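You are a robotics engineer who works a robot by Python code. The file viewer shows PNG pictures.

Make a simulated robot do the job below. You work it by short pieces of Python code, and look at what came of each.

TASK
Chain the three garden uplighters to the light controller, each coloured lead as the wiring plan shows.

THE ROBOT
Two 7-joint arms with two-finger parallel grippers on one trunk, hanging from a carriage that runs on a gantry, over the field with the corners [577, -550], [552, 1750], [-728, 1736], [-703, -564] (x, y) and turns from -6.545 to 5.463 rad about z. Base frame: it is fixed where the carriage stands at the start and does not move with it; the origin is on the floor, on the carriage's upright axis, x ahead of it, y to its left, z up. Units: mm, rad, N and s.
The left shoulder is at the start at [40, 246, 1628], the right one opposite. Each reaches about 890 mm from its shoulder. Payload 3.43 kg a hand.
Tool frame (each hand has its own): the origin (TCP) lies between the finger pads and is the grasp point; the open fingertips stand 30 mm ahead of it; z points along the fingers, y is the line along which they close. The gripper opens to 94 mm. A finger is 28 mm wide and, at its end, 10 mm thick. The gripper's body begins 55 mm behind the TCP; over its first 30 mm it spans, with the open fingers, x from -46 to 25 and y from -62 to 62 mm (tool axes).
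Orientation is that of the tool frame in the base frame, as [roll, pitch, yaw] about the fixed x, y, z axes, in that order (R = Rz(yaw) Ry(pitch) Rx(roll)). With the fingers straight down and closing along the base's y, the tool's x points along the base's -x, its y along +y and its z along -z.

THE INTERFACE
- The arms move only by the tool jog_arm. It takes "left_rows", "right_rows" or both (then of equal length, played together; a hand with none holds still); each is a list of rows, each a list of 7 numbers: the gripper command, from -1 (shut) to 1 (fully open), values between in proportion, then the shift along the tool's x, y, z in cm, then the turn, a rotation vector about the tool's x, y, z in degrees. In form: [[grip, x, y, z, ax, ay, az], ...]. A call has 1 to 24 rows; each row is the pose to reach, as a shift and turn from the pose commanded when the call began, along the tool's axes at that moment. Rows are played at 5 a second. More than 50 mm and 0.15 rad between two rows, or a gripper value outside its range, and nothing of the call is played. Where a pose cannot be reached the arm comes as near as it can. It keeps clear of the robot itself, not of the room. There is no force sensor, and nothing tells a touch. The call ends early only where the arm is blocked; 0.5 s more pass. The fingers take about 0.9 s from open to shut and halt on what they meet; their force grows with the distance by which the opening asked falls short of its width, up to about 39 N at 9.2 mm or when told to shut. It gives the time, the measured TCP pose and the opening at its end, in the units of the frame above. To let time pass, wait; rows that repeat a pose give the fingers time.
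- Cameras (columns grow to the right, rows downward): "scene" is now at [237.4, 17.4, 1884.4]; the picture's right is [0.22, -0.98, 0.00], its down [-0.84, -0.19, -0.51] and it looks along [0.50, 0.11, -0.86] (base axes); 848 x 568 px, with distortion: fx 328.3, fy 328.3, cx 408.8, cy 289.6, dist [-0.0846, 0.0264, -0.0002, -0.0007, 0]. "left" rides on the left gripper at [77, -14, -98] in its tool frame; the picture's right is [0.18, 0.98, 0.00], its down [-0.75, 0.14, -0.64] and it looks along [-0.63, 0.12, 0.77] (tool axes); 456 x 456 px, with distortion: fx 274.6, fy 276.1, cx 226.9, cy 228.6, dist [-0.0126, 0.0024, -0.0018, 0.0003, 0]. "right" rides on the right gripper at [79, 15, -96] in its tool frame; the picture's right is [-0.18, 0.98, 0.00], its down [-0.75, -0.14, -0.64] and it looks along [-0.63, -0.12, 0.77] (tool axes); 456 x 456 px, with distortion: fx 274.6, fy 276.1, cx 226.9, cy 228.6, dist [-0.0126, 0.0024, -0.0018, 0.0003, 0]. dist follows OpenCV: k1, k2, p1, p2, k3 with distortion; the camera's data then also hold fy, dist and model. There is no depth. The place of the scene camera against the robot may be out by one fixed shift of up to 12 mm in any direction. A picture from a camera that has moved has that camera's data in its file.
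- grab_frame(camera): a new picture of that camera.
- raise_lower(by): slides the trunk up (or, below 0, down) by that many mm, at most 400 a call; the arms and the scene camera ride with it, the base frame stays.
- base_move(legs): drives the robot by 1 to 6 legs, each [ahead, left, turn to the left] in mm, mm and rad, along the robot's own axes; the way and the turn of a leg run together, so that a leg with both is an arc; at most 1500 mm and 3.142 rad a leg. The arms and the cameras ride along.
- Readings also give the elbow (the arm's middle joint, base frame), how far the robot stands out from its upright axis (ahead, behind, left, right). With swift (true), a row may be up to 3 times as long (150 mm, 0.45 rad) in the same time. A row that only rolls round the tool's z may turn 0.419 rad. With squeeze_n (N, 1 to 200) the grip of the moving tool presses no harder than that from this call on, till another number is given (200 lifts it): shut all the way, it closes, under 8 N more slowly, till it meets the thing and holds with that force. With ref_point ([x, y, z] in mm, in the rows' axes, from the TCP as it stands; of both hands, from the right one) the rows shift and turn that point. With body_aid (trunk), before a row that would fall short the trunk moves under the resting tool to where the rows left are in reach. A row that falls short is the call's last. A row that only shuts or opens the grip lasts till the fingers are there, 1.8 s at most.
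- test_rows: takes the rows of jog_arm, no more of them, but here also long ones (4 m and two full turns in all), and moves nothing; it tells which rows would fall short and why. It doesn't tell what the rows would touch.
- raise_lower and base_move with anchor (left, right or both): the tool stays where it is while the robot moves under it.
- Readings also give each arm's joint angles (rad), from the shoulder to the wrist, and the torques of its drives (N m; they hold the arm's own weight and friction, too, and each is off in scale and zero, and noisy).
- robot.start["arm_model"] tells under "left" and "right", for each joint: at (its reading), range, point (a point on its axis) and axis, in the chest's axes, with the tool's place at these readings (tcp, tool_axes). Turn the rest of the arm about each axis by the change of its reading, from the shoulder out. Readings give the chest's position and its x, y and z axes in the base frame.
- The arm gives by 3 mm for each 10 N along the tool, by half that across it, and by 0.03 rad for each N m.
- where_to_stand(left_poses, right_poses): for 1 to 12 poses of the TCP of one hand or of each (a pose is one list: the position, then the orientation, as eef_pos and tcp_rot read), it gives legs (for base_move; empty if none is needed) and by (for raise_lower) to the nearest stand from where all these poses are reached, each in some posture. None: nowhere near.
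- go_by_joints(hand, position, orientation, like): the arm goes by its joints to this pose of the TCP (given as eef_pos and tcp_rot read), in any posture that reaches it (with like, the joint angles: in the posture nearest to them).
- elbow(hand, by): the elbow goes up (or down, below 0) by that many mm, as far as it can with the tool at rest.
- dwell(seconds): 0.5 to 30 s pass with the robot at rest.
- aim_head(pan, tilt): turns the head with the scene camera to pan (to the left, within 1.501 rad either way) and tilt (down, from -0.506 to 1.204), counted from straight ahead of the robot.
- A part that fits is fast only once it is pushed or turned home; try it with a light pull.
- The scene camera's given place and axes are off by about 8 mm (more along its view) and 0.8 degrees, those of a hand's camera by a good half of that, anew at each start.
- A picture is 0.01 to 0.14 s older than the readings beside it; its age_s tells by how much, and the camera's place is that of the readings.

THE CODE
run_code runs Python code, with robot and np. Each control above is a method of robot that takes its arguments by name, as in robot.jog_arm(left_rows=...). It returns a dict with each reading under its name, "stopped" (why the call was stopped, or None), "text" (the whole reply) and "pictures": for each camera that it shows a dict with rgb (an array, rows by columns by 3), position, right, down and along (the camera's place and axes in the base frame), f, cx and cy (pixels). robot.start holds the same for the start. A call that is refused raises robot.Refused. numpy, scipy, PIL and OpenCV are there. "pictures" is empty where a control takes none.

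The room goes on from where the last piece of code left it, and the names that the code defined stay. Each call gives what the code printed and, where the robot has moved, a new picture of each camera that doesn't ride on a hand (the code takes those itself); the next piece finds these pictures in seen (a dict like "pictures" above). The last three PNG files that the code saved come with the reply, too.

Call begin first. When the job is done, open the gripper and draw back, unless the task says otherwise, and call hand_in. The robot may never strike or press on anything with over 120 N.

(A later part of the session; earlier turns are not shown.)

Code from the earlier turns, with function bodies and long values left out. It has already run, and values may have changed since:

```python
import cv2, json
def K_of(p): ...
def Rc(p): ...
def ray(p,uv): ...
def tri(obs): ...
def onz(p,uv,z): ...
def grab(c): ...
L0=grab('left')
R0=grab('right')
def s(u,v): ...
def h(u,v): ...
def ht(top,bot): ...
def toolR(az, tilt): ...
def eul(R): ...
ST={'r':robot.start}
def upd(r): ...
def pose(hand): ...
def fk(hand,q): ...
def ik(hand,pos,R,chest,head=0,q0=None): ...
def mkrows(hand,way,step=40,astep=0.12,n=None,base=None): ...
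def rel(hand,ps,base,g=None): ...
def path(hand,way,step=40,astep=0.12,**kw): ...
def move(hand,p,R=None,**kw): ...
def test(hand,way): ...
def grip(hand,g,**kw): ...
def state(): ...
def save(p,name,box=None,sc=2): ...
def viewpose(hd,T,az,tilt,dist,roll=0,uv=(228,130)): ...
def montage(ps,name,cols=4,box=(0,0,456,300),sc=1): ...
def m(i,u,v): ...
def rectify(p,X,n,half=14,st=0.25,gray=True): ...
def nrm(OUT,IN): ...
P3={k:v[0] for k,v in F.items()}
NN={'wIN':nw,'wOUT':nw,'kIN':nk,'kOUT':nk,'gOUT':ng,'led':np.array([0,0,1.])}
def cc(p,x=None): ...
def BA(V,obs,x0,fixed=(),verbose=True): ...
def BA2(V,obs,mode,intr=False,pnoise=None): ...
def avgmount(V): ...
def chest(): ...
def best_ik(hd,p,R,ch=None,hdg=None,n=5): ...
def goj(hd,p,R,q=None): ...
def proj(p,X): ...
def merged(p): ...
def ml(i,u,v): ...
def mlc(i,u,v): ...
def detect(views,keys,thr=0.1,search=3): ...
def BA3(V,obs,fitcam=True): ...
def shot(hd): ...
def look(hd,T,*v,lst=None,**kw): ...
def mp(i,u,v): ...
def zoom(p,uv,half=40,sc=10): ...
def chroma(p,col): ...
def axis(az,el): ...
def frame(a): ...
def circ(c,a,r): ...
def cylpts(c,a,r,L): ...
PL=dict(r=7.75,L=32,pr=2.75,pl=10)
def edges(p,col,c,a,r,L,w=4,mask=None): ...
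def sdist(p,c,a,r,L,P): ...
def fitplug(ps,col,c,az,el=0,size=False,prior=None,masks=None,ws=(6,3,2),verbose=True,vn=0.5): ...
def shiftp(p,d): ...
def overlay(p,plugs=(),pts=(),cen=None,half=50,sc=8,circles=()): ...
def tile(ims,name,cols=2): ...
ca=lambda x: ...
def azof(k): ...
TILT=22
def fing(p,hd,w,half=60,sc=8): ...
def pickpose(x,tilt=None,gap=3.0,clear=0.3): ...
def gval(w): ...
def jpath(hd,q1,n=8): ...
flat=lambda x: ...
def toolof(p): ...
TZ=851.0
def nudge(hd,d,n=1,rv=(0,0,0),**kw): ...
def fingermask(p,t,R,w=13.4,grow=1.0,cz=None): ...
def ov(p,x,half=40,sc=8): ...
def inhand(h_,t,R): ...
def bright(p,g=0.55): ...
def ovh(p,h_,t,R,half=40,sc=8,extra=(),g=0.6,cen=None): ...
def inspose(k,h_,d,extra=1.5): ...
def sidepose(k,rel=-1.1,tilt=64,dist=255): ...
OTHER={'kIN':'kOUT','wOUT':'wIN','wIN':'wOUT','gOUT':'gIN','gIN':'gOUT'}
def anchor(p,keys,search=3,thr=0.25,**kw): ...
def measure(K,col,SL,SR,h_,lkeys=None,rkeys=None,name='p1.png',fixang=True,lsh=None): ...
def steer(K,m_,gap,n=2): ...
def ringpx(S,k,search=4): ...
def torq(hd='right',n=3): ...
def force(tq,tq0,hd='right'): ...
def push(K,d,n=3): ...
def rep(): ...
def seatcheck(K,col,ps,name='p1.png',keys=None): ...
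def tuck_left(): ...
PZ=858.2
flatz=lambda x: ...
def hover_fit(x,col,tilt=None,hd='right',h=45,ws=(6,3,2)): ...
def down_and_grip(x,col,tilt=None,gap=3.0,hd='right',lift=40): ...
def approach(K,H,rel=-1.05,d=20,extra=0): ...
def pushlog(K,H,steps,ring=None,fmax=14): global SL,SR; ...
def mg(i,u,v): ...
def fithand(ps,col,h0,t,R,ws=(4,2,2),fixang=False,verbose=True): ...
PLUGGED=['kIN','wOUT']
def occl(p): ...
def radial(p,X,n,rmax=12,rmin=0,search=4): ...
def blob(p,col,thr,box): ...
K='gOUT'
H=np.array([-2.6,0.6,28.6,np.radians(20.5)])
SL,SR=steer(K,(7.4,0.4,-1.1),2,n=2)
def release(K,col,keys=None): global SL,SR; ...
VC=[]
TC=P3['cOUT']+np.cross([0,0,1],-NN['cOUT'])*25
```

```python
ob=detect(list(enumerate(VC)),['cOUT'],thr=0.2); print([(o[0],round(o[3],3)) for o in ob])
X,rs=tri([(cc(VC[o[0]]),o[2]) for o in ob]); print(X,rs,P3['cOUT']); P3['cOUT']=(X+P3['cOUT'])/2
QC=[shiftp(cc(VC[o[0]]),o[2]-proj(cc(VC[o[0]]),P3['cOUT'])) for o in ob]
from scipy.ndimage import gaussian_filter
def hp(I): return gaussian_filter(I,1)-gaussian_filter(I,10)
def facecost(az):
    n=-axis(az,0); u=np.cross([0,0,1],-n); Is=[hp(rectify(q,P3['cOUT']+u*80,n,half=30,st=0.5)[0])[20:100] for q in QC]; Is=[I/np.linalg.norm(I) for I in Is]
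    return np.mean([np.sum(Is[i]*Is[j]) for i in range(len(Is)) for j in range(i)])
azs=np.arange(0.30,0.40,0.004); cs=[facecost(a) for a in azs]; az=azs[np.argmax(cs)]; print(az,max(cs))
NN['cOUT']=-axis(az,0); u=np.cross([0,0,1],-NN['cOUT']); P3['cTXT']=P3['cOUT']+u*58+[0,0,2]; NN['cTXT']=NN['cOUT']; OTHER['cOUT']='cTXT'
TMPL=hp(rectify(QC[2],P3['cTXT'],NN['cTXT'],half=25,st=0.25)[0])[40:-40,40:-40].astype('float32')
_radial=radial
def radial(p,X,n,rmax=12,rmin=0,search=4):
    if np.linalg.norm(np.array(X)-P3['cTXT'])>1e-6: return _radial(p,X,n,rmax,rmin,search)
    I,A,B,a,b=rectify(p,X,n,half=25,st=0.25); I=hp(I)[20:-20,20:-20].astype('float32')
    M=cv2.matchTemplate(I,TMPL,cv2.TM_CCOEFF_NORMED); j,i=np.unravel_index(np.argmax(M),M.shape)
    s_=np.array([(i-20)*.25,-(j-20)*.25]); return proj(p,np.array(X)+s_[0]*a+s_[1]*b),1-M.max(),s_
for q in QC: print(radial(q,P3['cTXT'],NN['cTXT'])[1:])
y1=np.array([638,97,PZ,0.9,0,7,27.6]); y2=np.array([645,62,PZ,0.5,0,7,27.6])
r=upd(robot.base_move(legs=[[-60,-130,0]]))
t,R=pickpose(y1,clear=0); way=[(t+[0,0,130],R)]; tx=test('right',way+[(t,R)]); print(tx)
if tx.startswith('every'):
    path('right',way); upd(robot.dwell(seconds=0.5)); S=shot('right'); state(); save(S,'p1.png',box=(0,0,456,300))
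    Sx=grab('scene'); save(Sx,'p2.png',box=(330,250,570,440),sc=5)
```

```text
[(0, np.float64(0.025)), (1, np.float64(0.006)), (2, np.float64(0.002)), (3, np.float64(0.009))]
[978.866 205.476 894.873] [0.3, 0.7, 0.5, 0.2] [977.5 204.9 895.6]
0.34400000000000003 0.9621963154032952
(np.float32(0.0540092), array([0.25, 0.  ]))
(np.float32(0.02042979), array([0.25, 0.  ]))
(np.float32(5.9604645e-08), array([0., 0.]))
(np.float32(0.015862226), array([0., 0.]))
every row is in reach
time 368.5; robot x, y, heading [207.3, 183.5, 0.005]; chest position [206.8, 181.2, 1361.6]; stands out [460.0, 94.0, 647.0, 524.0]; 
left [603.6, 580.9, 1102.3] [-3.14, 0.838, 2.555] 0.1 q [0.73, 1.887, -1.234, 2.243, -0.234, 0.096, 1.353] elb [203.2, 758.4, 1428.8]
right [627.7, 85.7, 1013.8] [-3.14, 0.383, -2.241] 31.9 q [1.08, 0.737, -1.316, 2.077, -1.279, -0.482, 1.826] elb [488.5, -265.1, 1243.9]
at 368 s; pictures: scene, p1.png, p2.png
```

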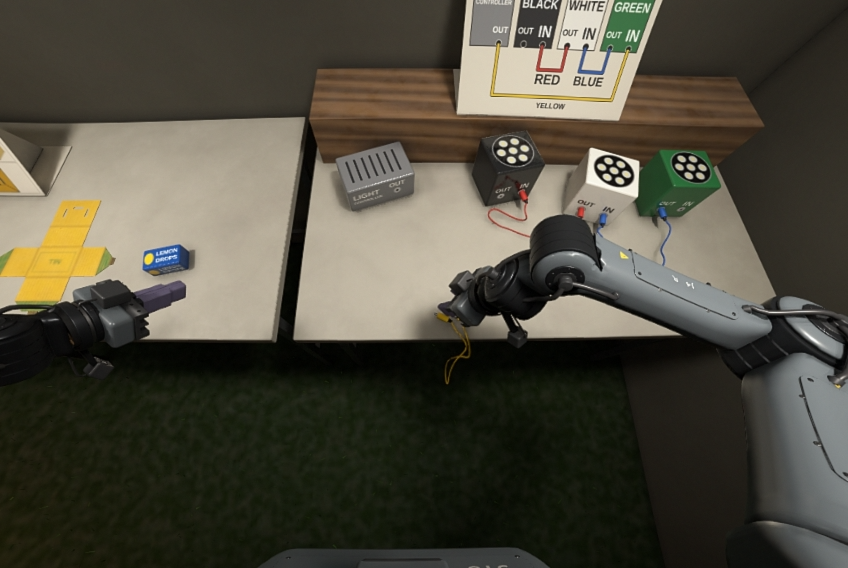

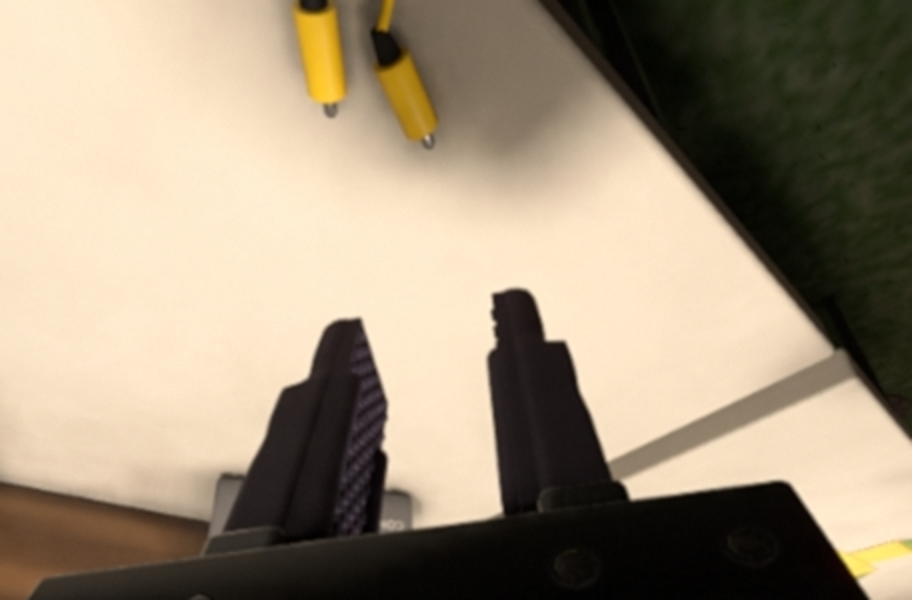

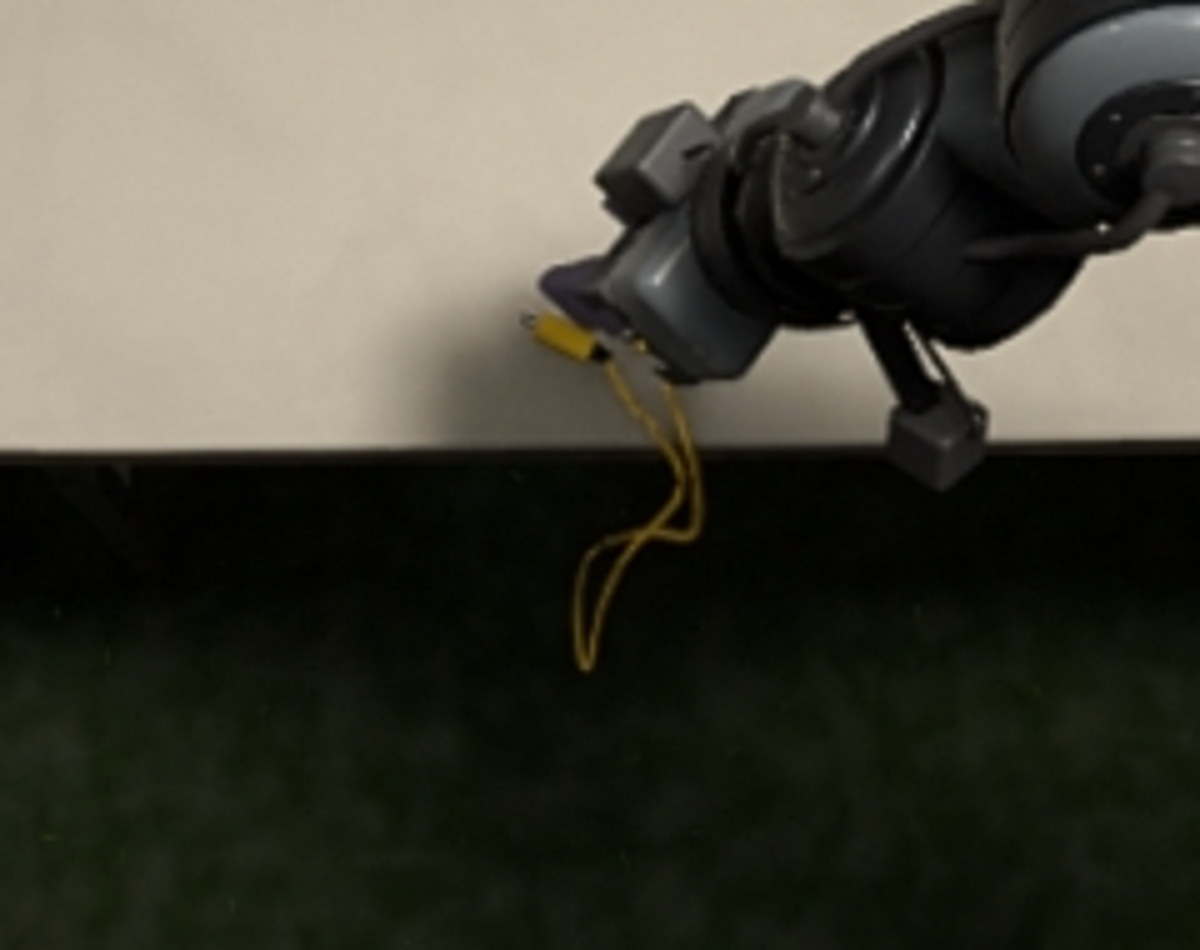

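```python
q=cc(S); print(onz(q,(203,48),PZ),onz(q,(160,26),PZ))
y1[:3]=onz(q,(203,48),PZ); y2[:3]=onz(q,(160,26),PZ)
y1=fitplug([q],'y',y1[:3],1.0,prior=flatz,ws=(6,4,2)); y2=fitplug([q],'y',y2[:3],0.55,prior=flatz,ws=(6,4,2))
y1,S=hover_fit(y1,'y'); y2=fitplug([cc(S)],'y',y2[:3],y2[3],prior=flatz,ws=(4,2))
overlay(cc(S),[ca(y1),ca(y2)],half=90,sc=6).save('p1.png')
a=axis(y1[3],0); u=np.cross([0,0,1],a)
for s_ in (-24,-14,0,14,23): p=y2[:3]+axis(y2[3],0)*s_-y1[:3]; print(s_,round(p@a,1),round(p@u,1))
print('edge',onz(q,(300,35),TZ),onz(q,(400,160),TZ))
```

```text
[641.286  94.818 858.2  ] [649.032  61.872 858.2  ]
plug c [640.673  94.206 858.186] az 1.111 el -0.000 r 7.00 L 27.60 n [62] med 0.18 shifts [-0.    -0.032]
plug c [648.408  61.572 858.201] az 0.700 el -0.000 r 7.00 L 27.60 n [66] med 0.11 shifts [0.    0.001]
plug c [640.932  93.076 858.21 ] az 1.110 el -0.000 r 7.00 L 27.60 n [67] med 0.11 shifts [0.002 0.016]
plug c [648.683  60.516 858.242] az 0.700 el 0.000 r 7.01 L 27.60 n [80] med 0.18 shifts [0.014 0.062]
-24 -47.7 -11.9
-14 -38.6 -15.8
0 -25.7 -21.4
14 -12.9 -27.0
23 -4.6 -30.6
edge [587.844 149.963 851.   ] [589.819 379.707 851.   ]
at 370 s; pictures: scene, p1.png
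```

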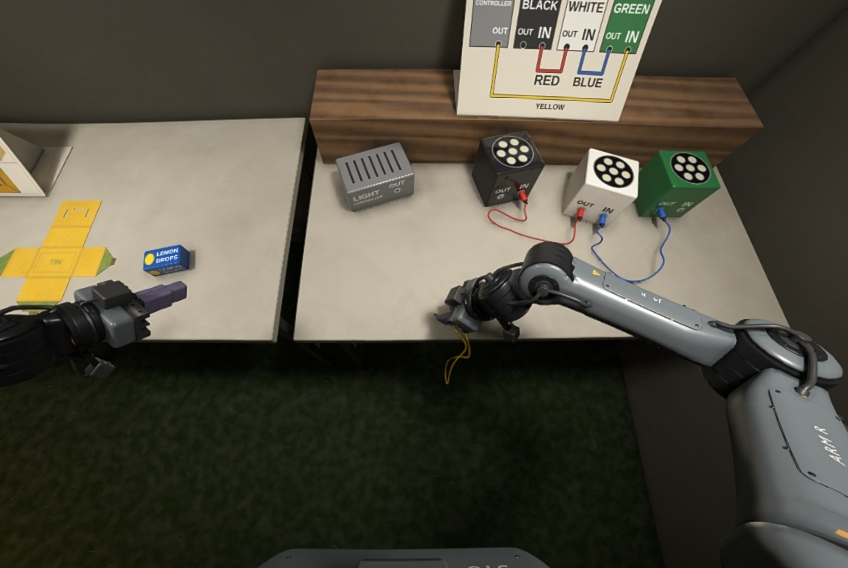

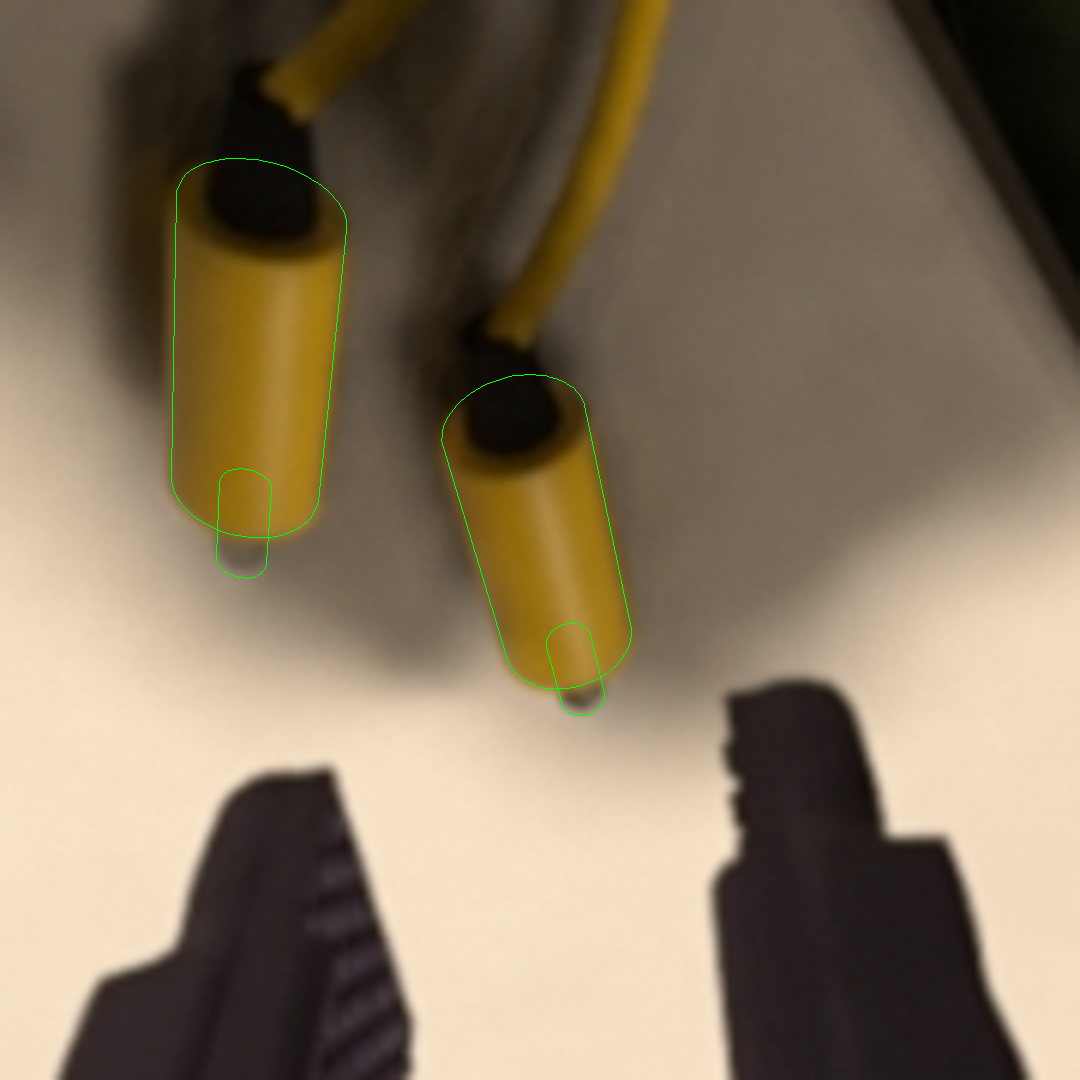

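```python
print('loop bottom',tri([(cc(dict(L0,cam='left')),(137,4)),(cc(dict(R0,cam='right')),(313,20))]))
print(grip('right',gval(22)))
off=u*2.3
t,R=pickpose(y1,gap=2.0,clear=0); move('right',t+off+[0,0,16],R); upd(robot.dwell(seconds=0.5)); S=shot('right')
y1=fitplug([cc(S)],'y',y1[:3],y1[3],prior=flatz,ws=(4,2),masks=[fingermask(cc(S),*toolof(S),w=22)])
t,R=pickpose(y1,gap=2.0,clear=0); print(t+off-toolof(S)[0])
nudge('right',t+off-toolof(S)[0]+[0,0,-1.0],n=8); upd(robot.dwell(seconds=0.5)); S0_=shot('right'); print(toolof(S0_)[0],t+off)
tile([zoom(bright(s_),(205,155),80,6) for s_ in (S,S0_)],'p1.png')
```

```text
loop bottom (array([533.894,  33.023, 380.406]), [1.1, 1.1])
22.0
plug c [640.817  93.975 858.265] az 1.110 el 0.000 r 7.01 L 27.60 n [65] med 0.19 shifts [0.006 0.096]
[ -1.944  -1.033 -18.013]
[632.692  84.651 882.673] [633.24   83.872 884.06 ]
at 374 s; pictures: scene, p1.png
```

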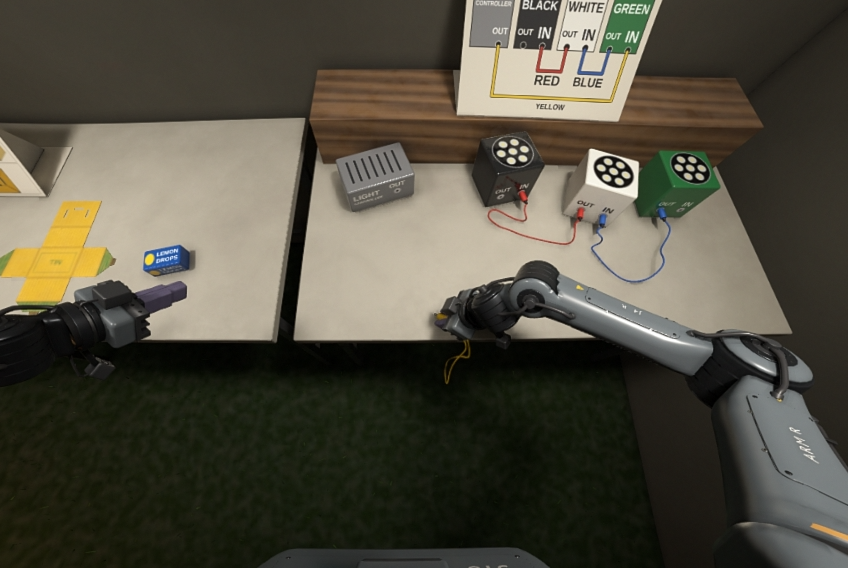

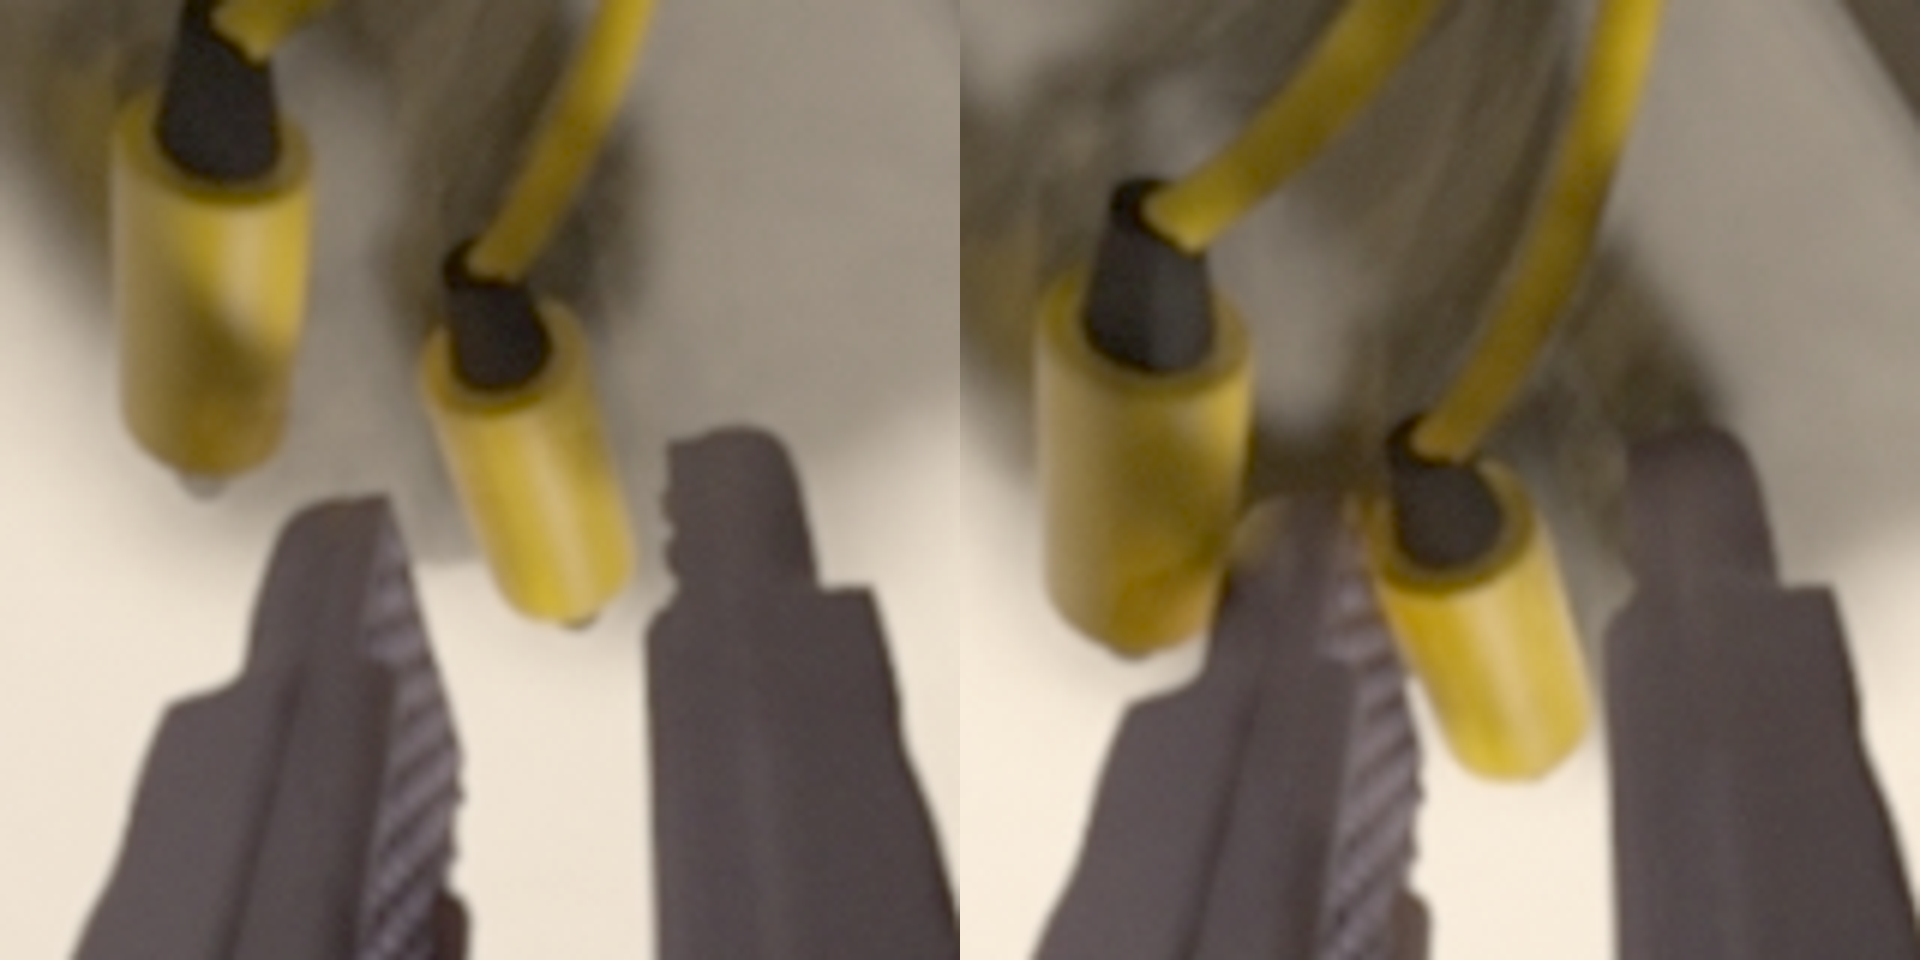

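```python
print('grip',grip('right',-1)); S1_=shot('right')
a=axis(y1[3],0)
r=nudge('right',a*5+[0,0,25],n=6); upd(robot.dwell(seconds=0.5)); S2_=shot('right'); print(r['right_grip_width'])
if 11.5<r['right_grip_width']<14.5:
    t,R=pose('right'); path('right',[(t+np.array([70,60,25]),toolR(0.85,TILT))],step=10,astep=0.05); upd(robot.dwell(seconds=0.5))
S3_=shot('right')
tile([zoom(bright(s_),(215,165),55,6) for s_ in (S1_,S2_,S3_)],'p1.png',cols=3)
save(grab('scene'),'p2.png',box=(330,230,570,420),sc=4)
```

```text
grip 13.5
13.5
at 381 s; pictures: scene, p1.png, p2.png
```

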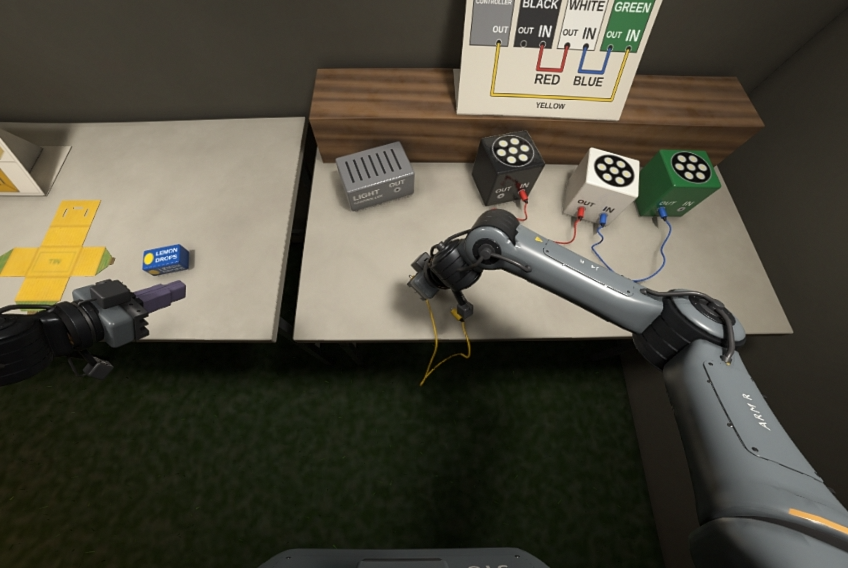

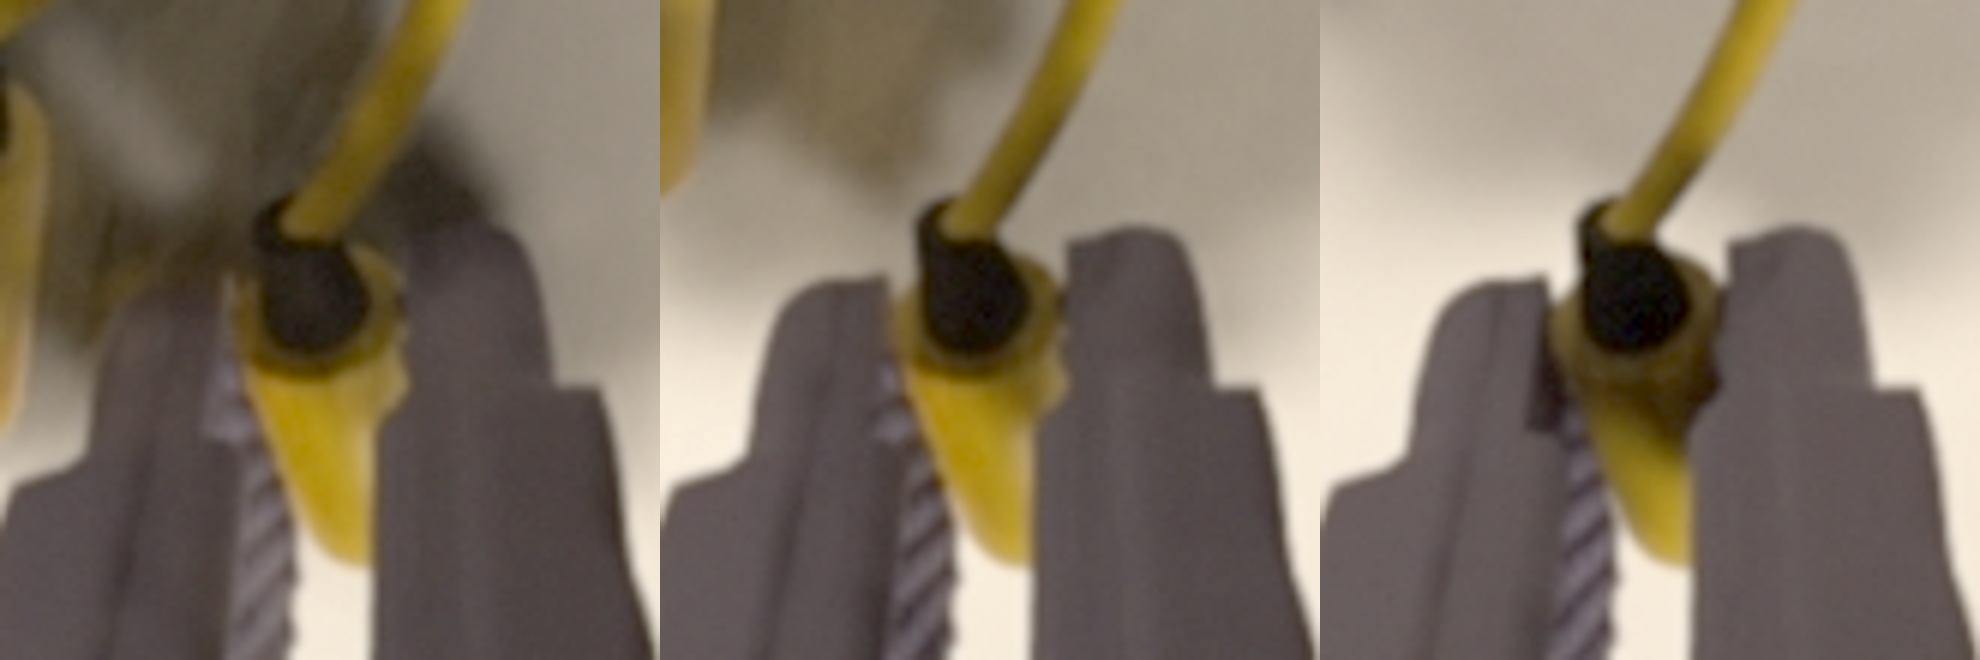

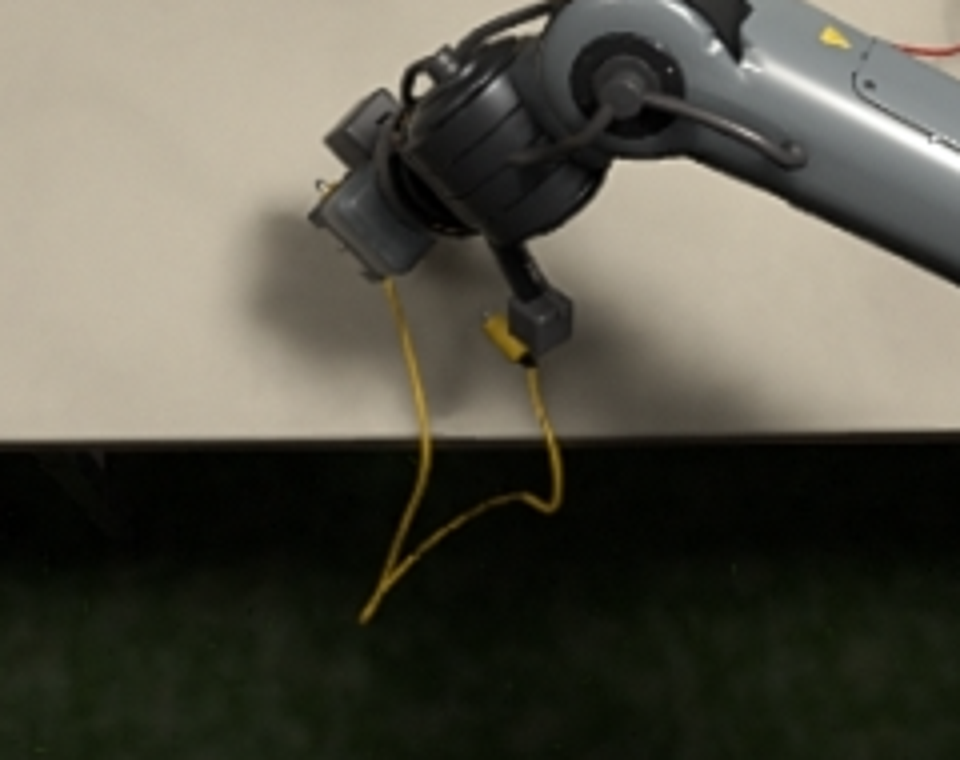

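```python
K='cOUT'; H=np.array([-1.6,0.4,28.3,np.radians(21)])
r=upd(robot.base_move(legs=[[55,110,0]],anchor='right'))
tp,Rp=inspose(K,H,60,extra=0); print(tp)
way=[(tp+[0,0,20],Rp)]; tx=test('right',way+[inspose(K,H,-10,0)]); print(tx)
if tx.startswith('every'):
    path('right',way,step=12,astep=0.06)
    t,R=pose('right'); tip=t+R[:,2]*28
    move('left',[740,480,1040],toolR(-0.9,58))
    VF=[]; look('left',tip,azof(K)-1.5,64,255,0,lst=VF,uv=(228,100)); state()
    SR=shot('right'); t,R=toolof(SR); CF=[cc(VF[0]),cc(SR)]
    fithand(CF[:1],'y',H,t,R); Hn=fithand(CF[:1],'y',H,t,R,fixang=True); tile([ovh(CF[0],Hn,t,R,sc=10),ovh(CF[1],H,t,R,sc=10)],'p1.png')
```

```text
[889.415 172.962 921.084]
every row is in reach
(np.float64(-1.156), 64, 255, 0) [849.384 292.896 991.311] [0.897, 0.565, -1.3, 1.438, -0.391, 0.094, 0.911] [543.1, 698.8, 1180.2]
time 391.7; robot x, y, heading [263.8, 289.1, 0.001]; chest position [262.2, 293.3, 1361.6]; stands out [654.0, 94.0, 482.0, 434.0]; 
left [846.9, 294.7, 990.6] [3.14, 1.115, 1.988] 0.1 q [0.897, 0.565, -1.3, 1.438, -0.391, 0.094, 0.911] elb [543.1, 698.8, 1180.2]
right [889.8, 172.3, 940.7] [3.142, 0.366, -2.796] 13.5 q [1.082, 0.408, -1.262, 1.183, -1.08, -0.539, 1.723] elb [595.0, -58.3, 1221.3]
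in hand [-1.344  0.4   30.093] ang 16.0 [16] med 0.18
in hand [-1.632  0.4   29.6  ] ang 21.0 [15] med 0.22
at 392 s; pictures: scene, p1.png
```

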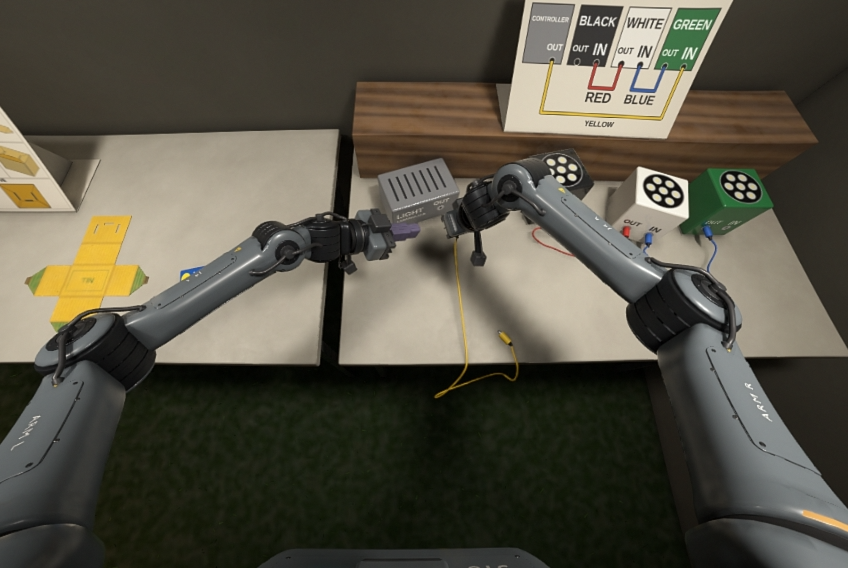

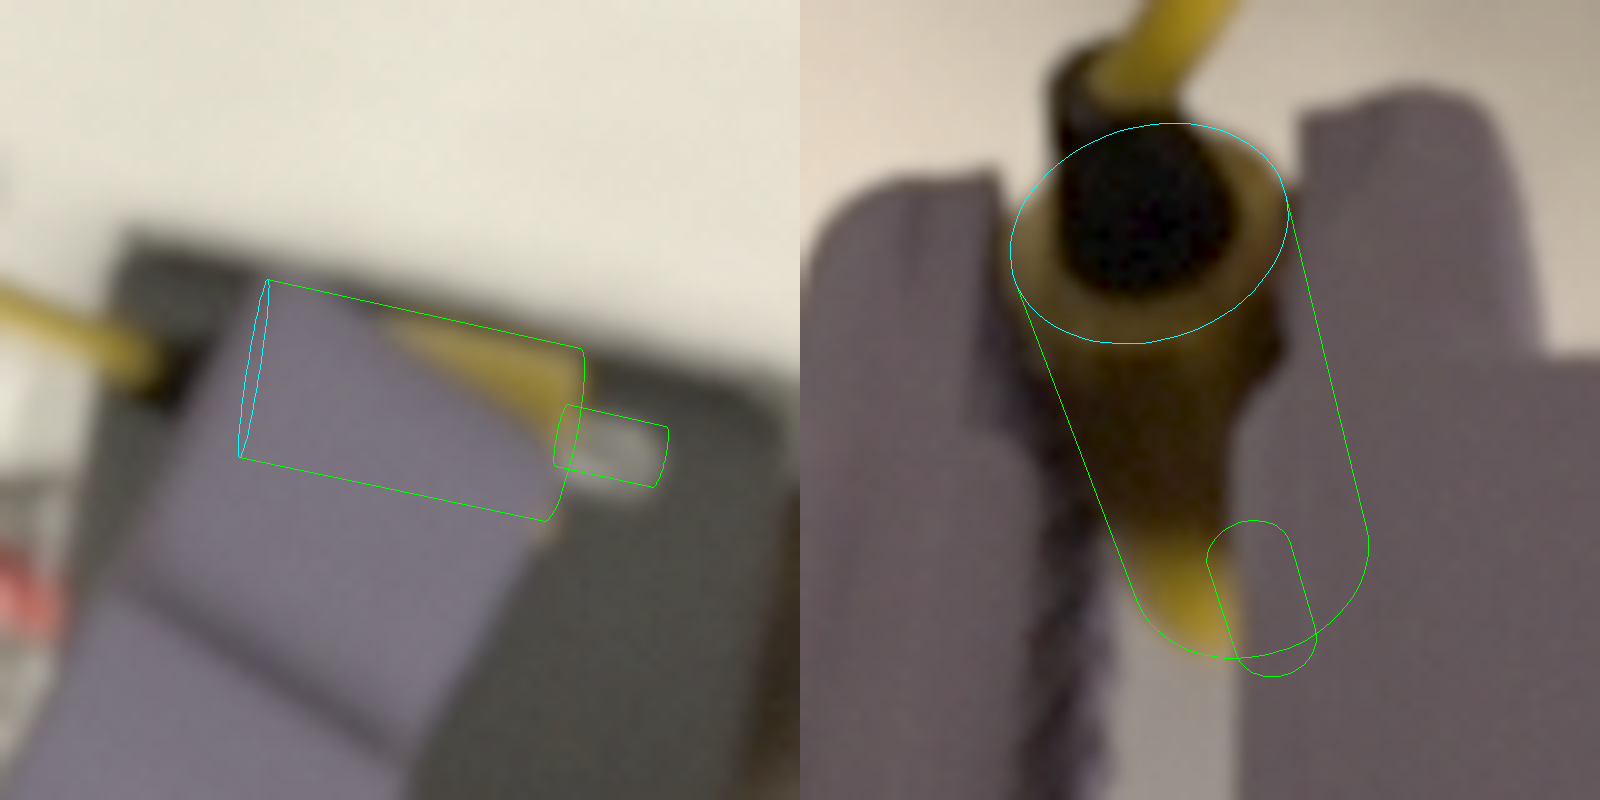

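```python
H=np.array([-1.6,0.4,28.4,np.radians(20.5)])
SL,SR=approach(K,H,-1.15)
if SL is not None:
    montage([SL,SR],'p3.png',cols=2,sc=2); m_=measure(K,'y',SL,SR,H,lkeys=[K],name='p2.png')
    if abs(m_[1])<3 and abs(m_[2])<3:
        SL,SR=steer(K,(m_[0],m_[1],m_[2]+0.6),8,n=4); m_=measure(K,'y',SL,SR,H,lkeys=[K])
```

```text
[884.036 295.862 971.993] every row is in reach every row is in reach
time 394.5; robot x, y, heading [263.8, 289.1, 0.001]; chest position [262.2, 293.3, 1361.6]; stands out [691.0, 94.0, 461.0, 388.0]; 
left [887.2, 295.0, 972.3] [-3.136, 1.121, 2.342] 0.1 q [0.791, 0.492, -1.243, 1.417, -0.183, -0.206, 0.956] elb [528.3, 671.3, 1148.9]
right [925.7, 186.4, 920.9] [3.142, 0.366, -2.796] 13.5 q [1.112, 0.272, -1.286, 0.902, -0.993, -0.471, 1.581] elb [608.2, -12.8, 1222.4]
   left cOUT shift px [-0.055  0.141] 0.05
in hand [-1.573  0.4   27.315] ang 20.5 [7] med 0.12
pin tip: gap 21.5  left -0.3  up 1.1 | from readings: gap 21.4 left 0.4 up 0.3 | ring cost 0.018 resid [0.042 0.282]
   left cOUT shift px [-0.065  0.221] 0.117
in hand [-1.086  0.4   29.146] ang 20.5 [11] med 0.21
pin tip: gap 6.9  left 0.7  up -1.7 | from readings: gap 6.8 left 0.9 up -0.8 | ring cost 0.025 resid [0.107 0.697]
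at 396 s; pictures: scene, p3.png, p2.png, p1.png
```

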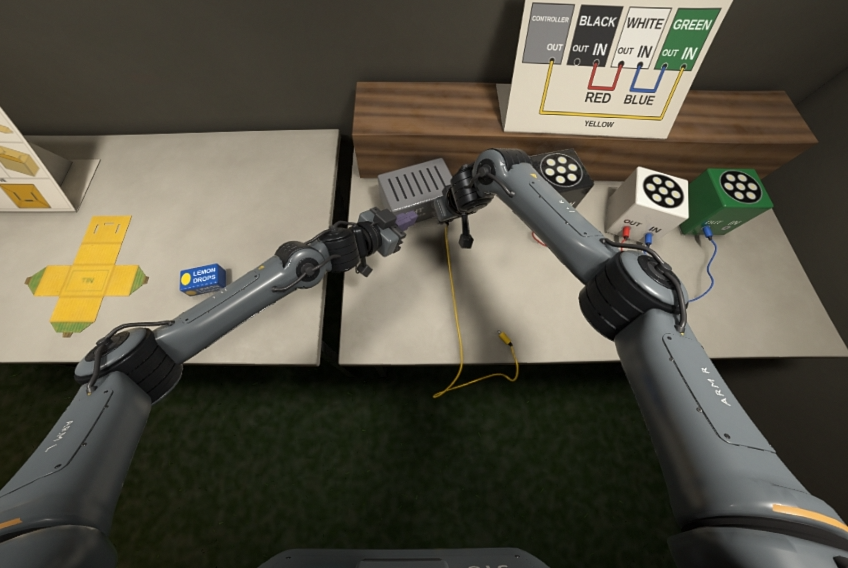

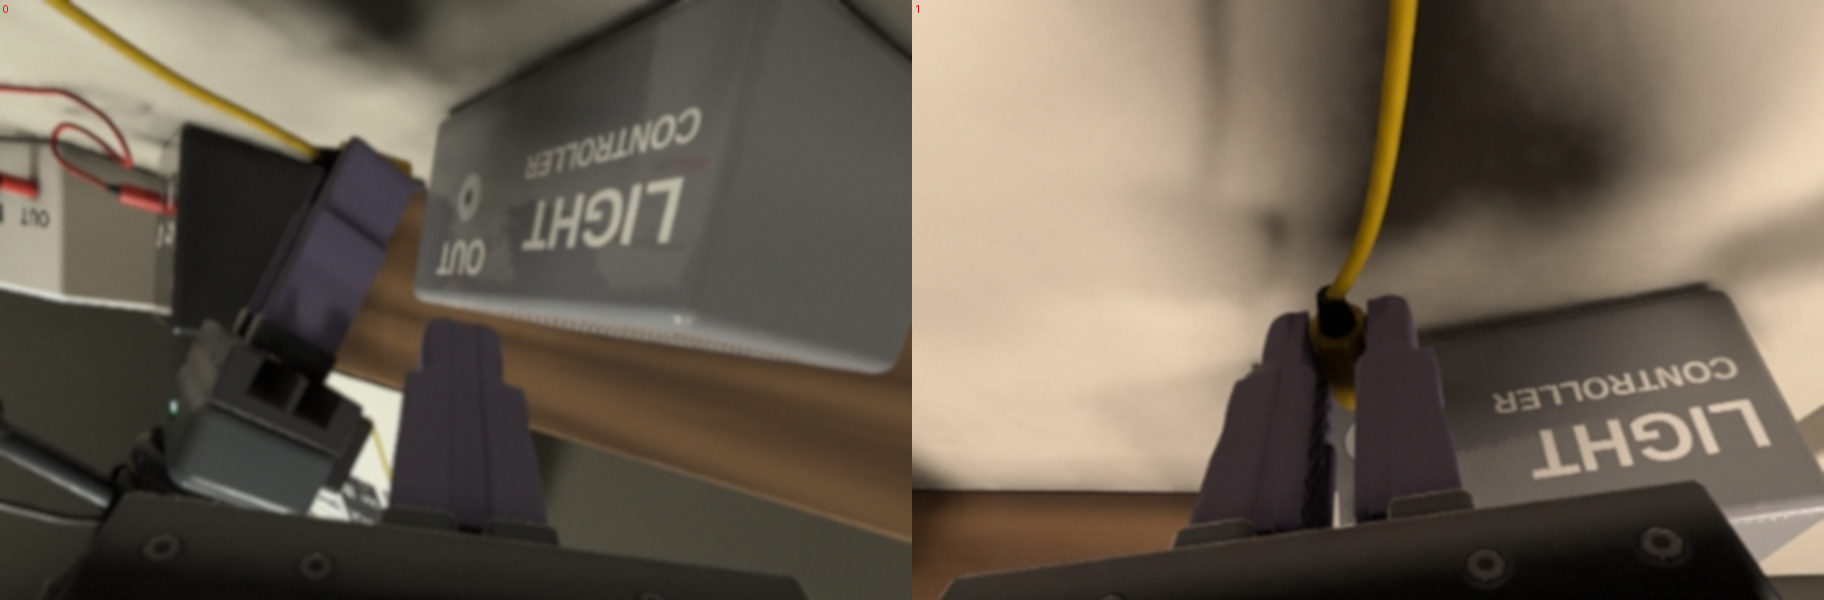

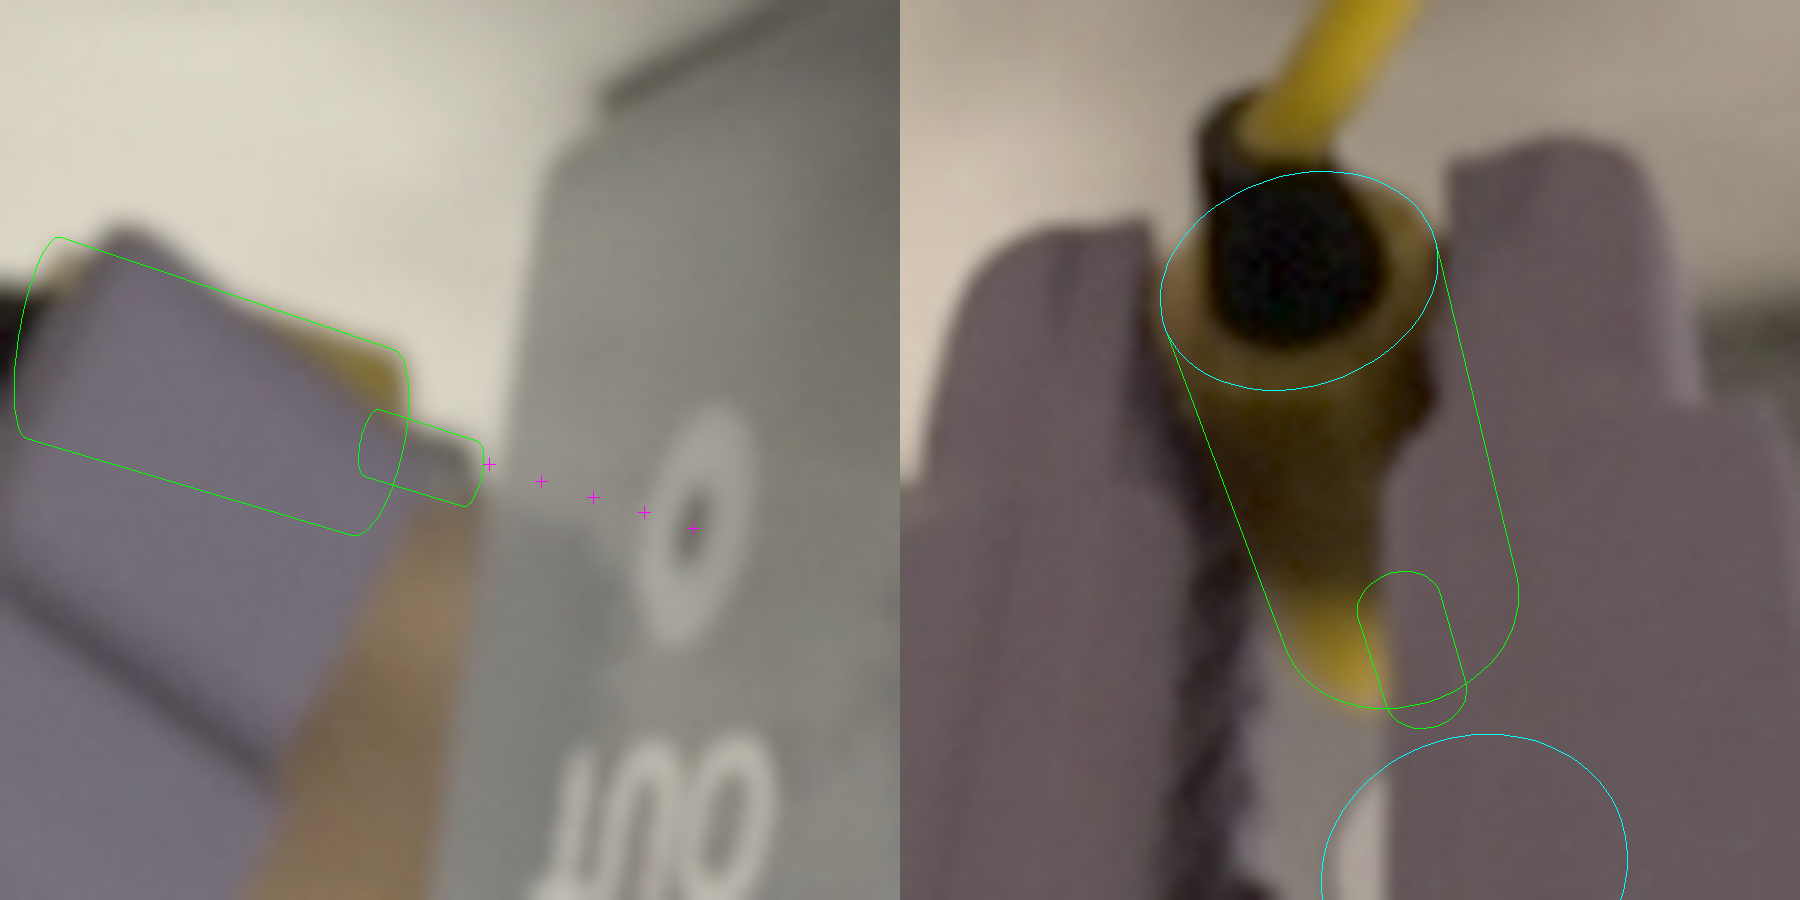

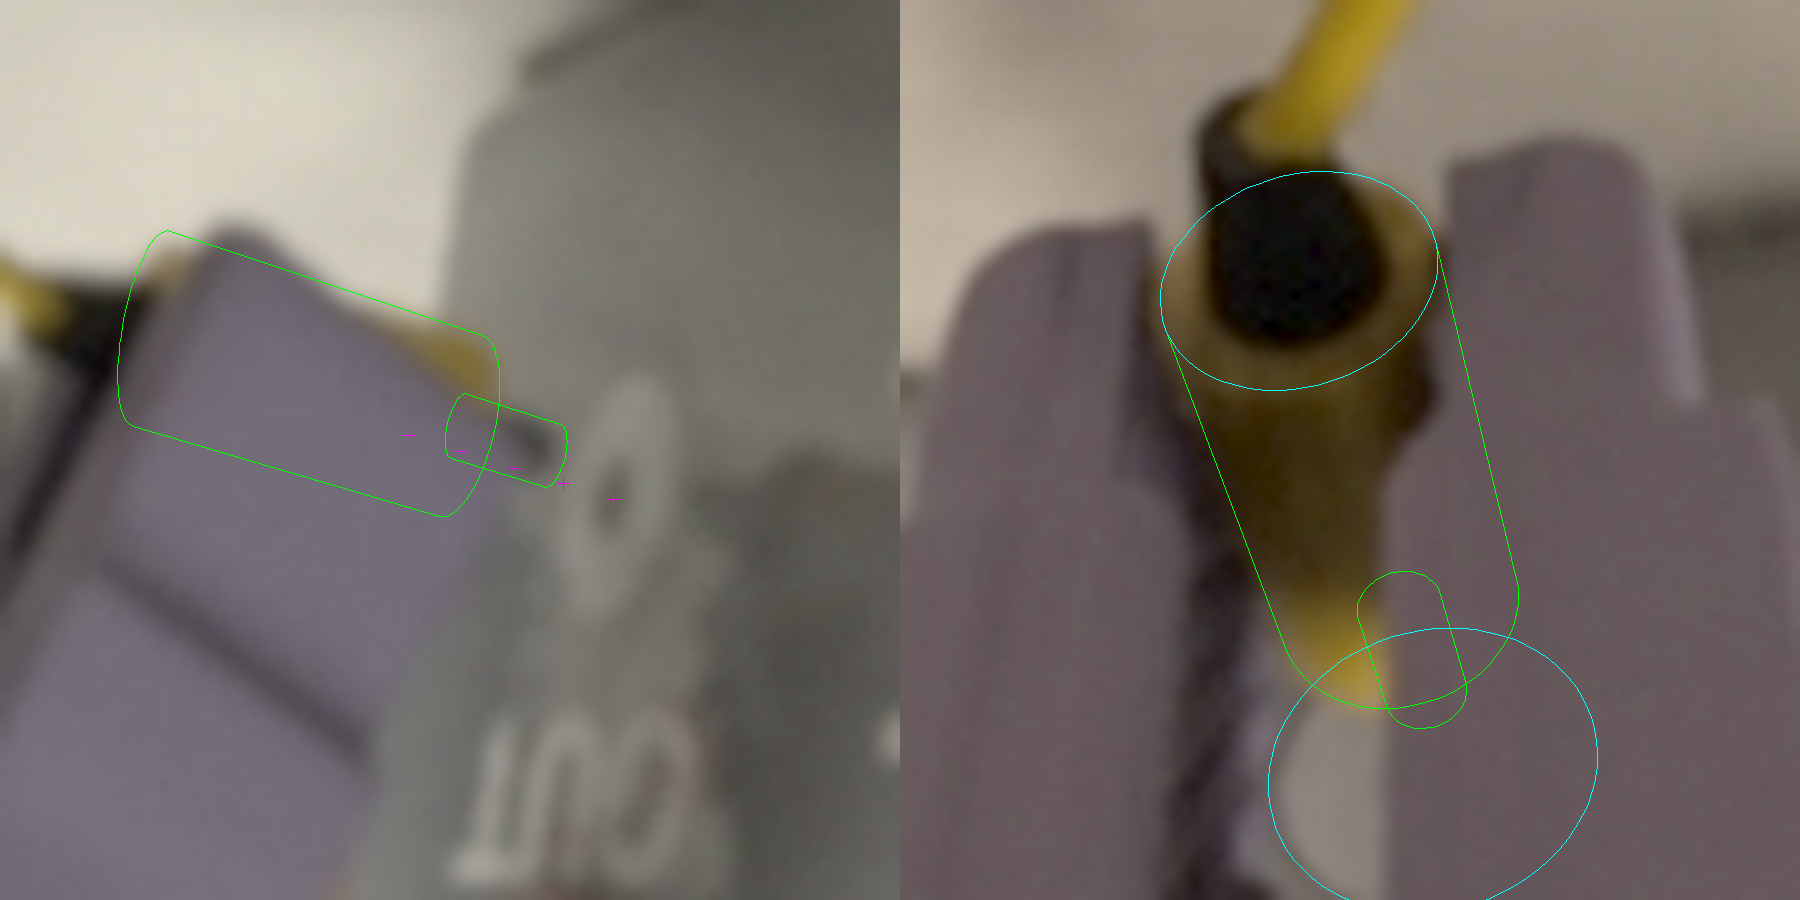

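```python
SL,SR=steer(K,(6.9,0.6,-1.2),2.5,n=2); m_=measure(K,'y',SL,SR,H,lsh=ST['lsh'],name='p2.png'); tq0=torq()
```

```text
in hand [-1.484  0.4   28.631] ang 20.5 [9] med 0.13
pin tip: gap 3.4  left 0.4  up -1.3 | from readings: gap 3.1 left -0.1 up -1.2 | ring cost 0.026 resid [0.181 1.164]
at 399 s; pictures: scene, p2.png
```

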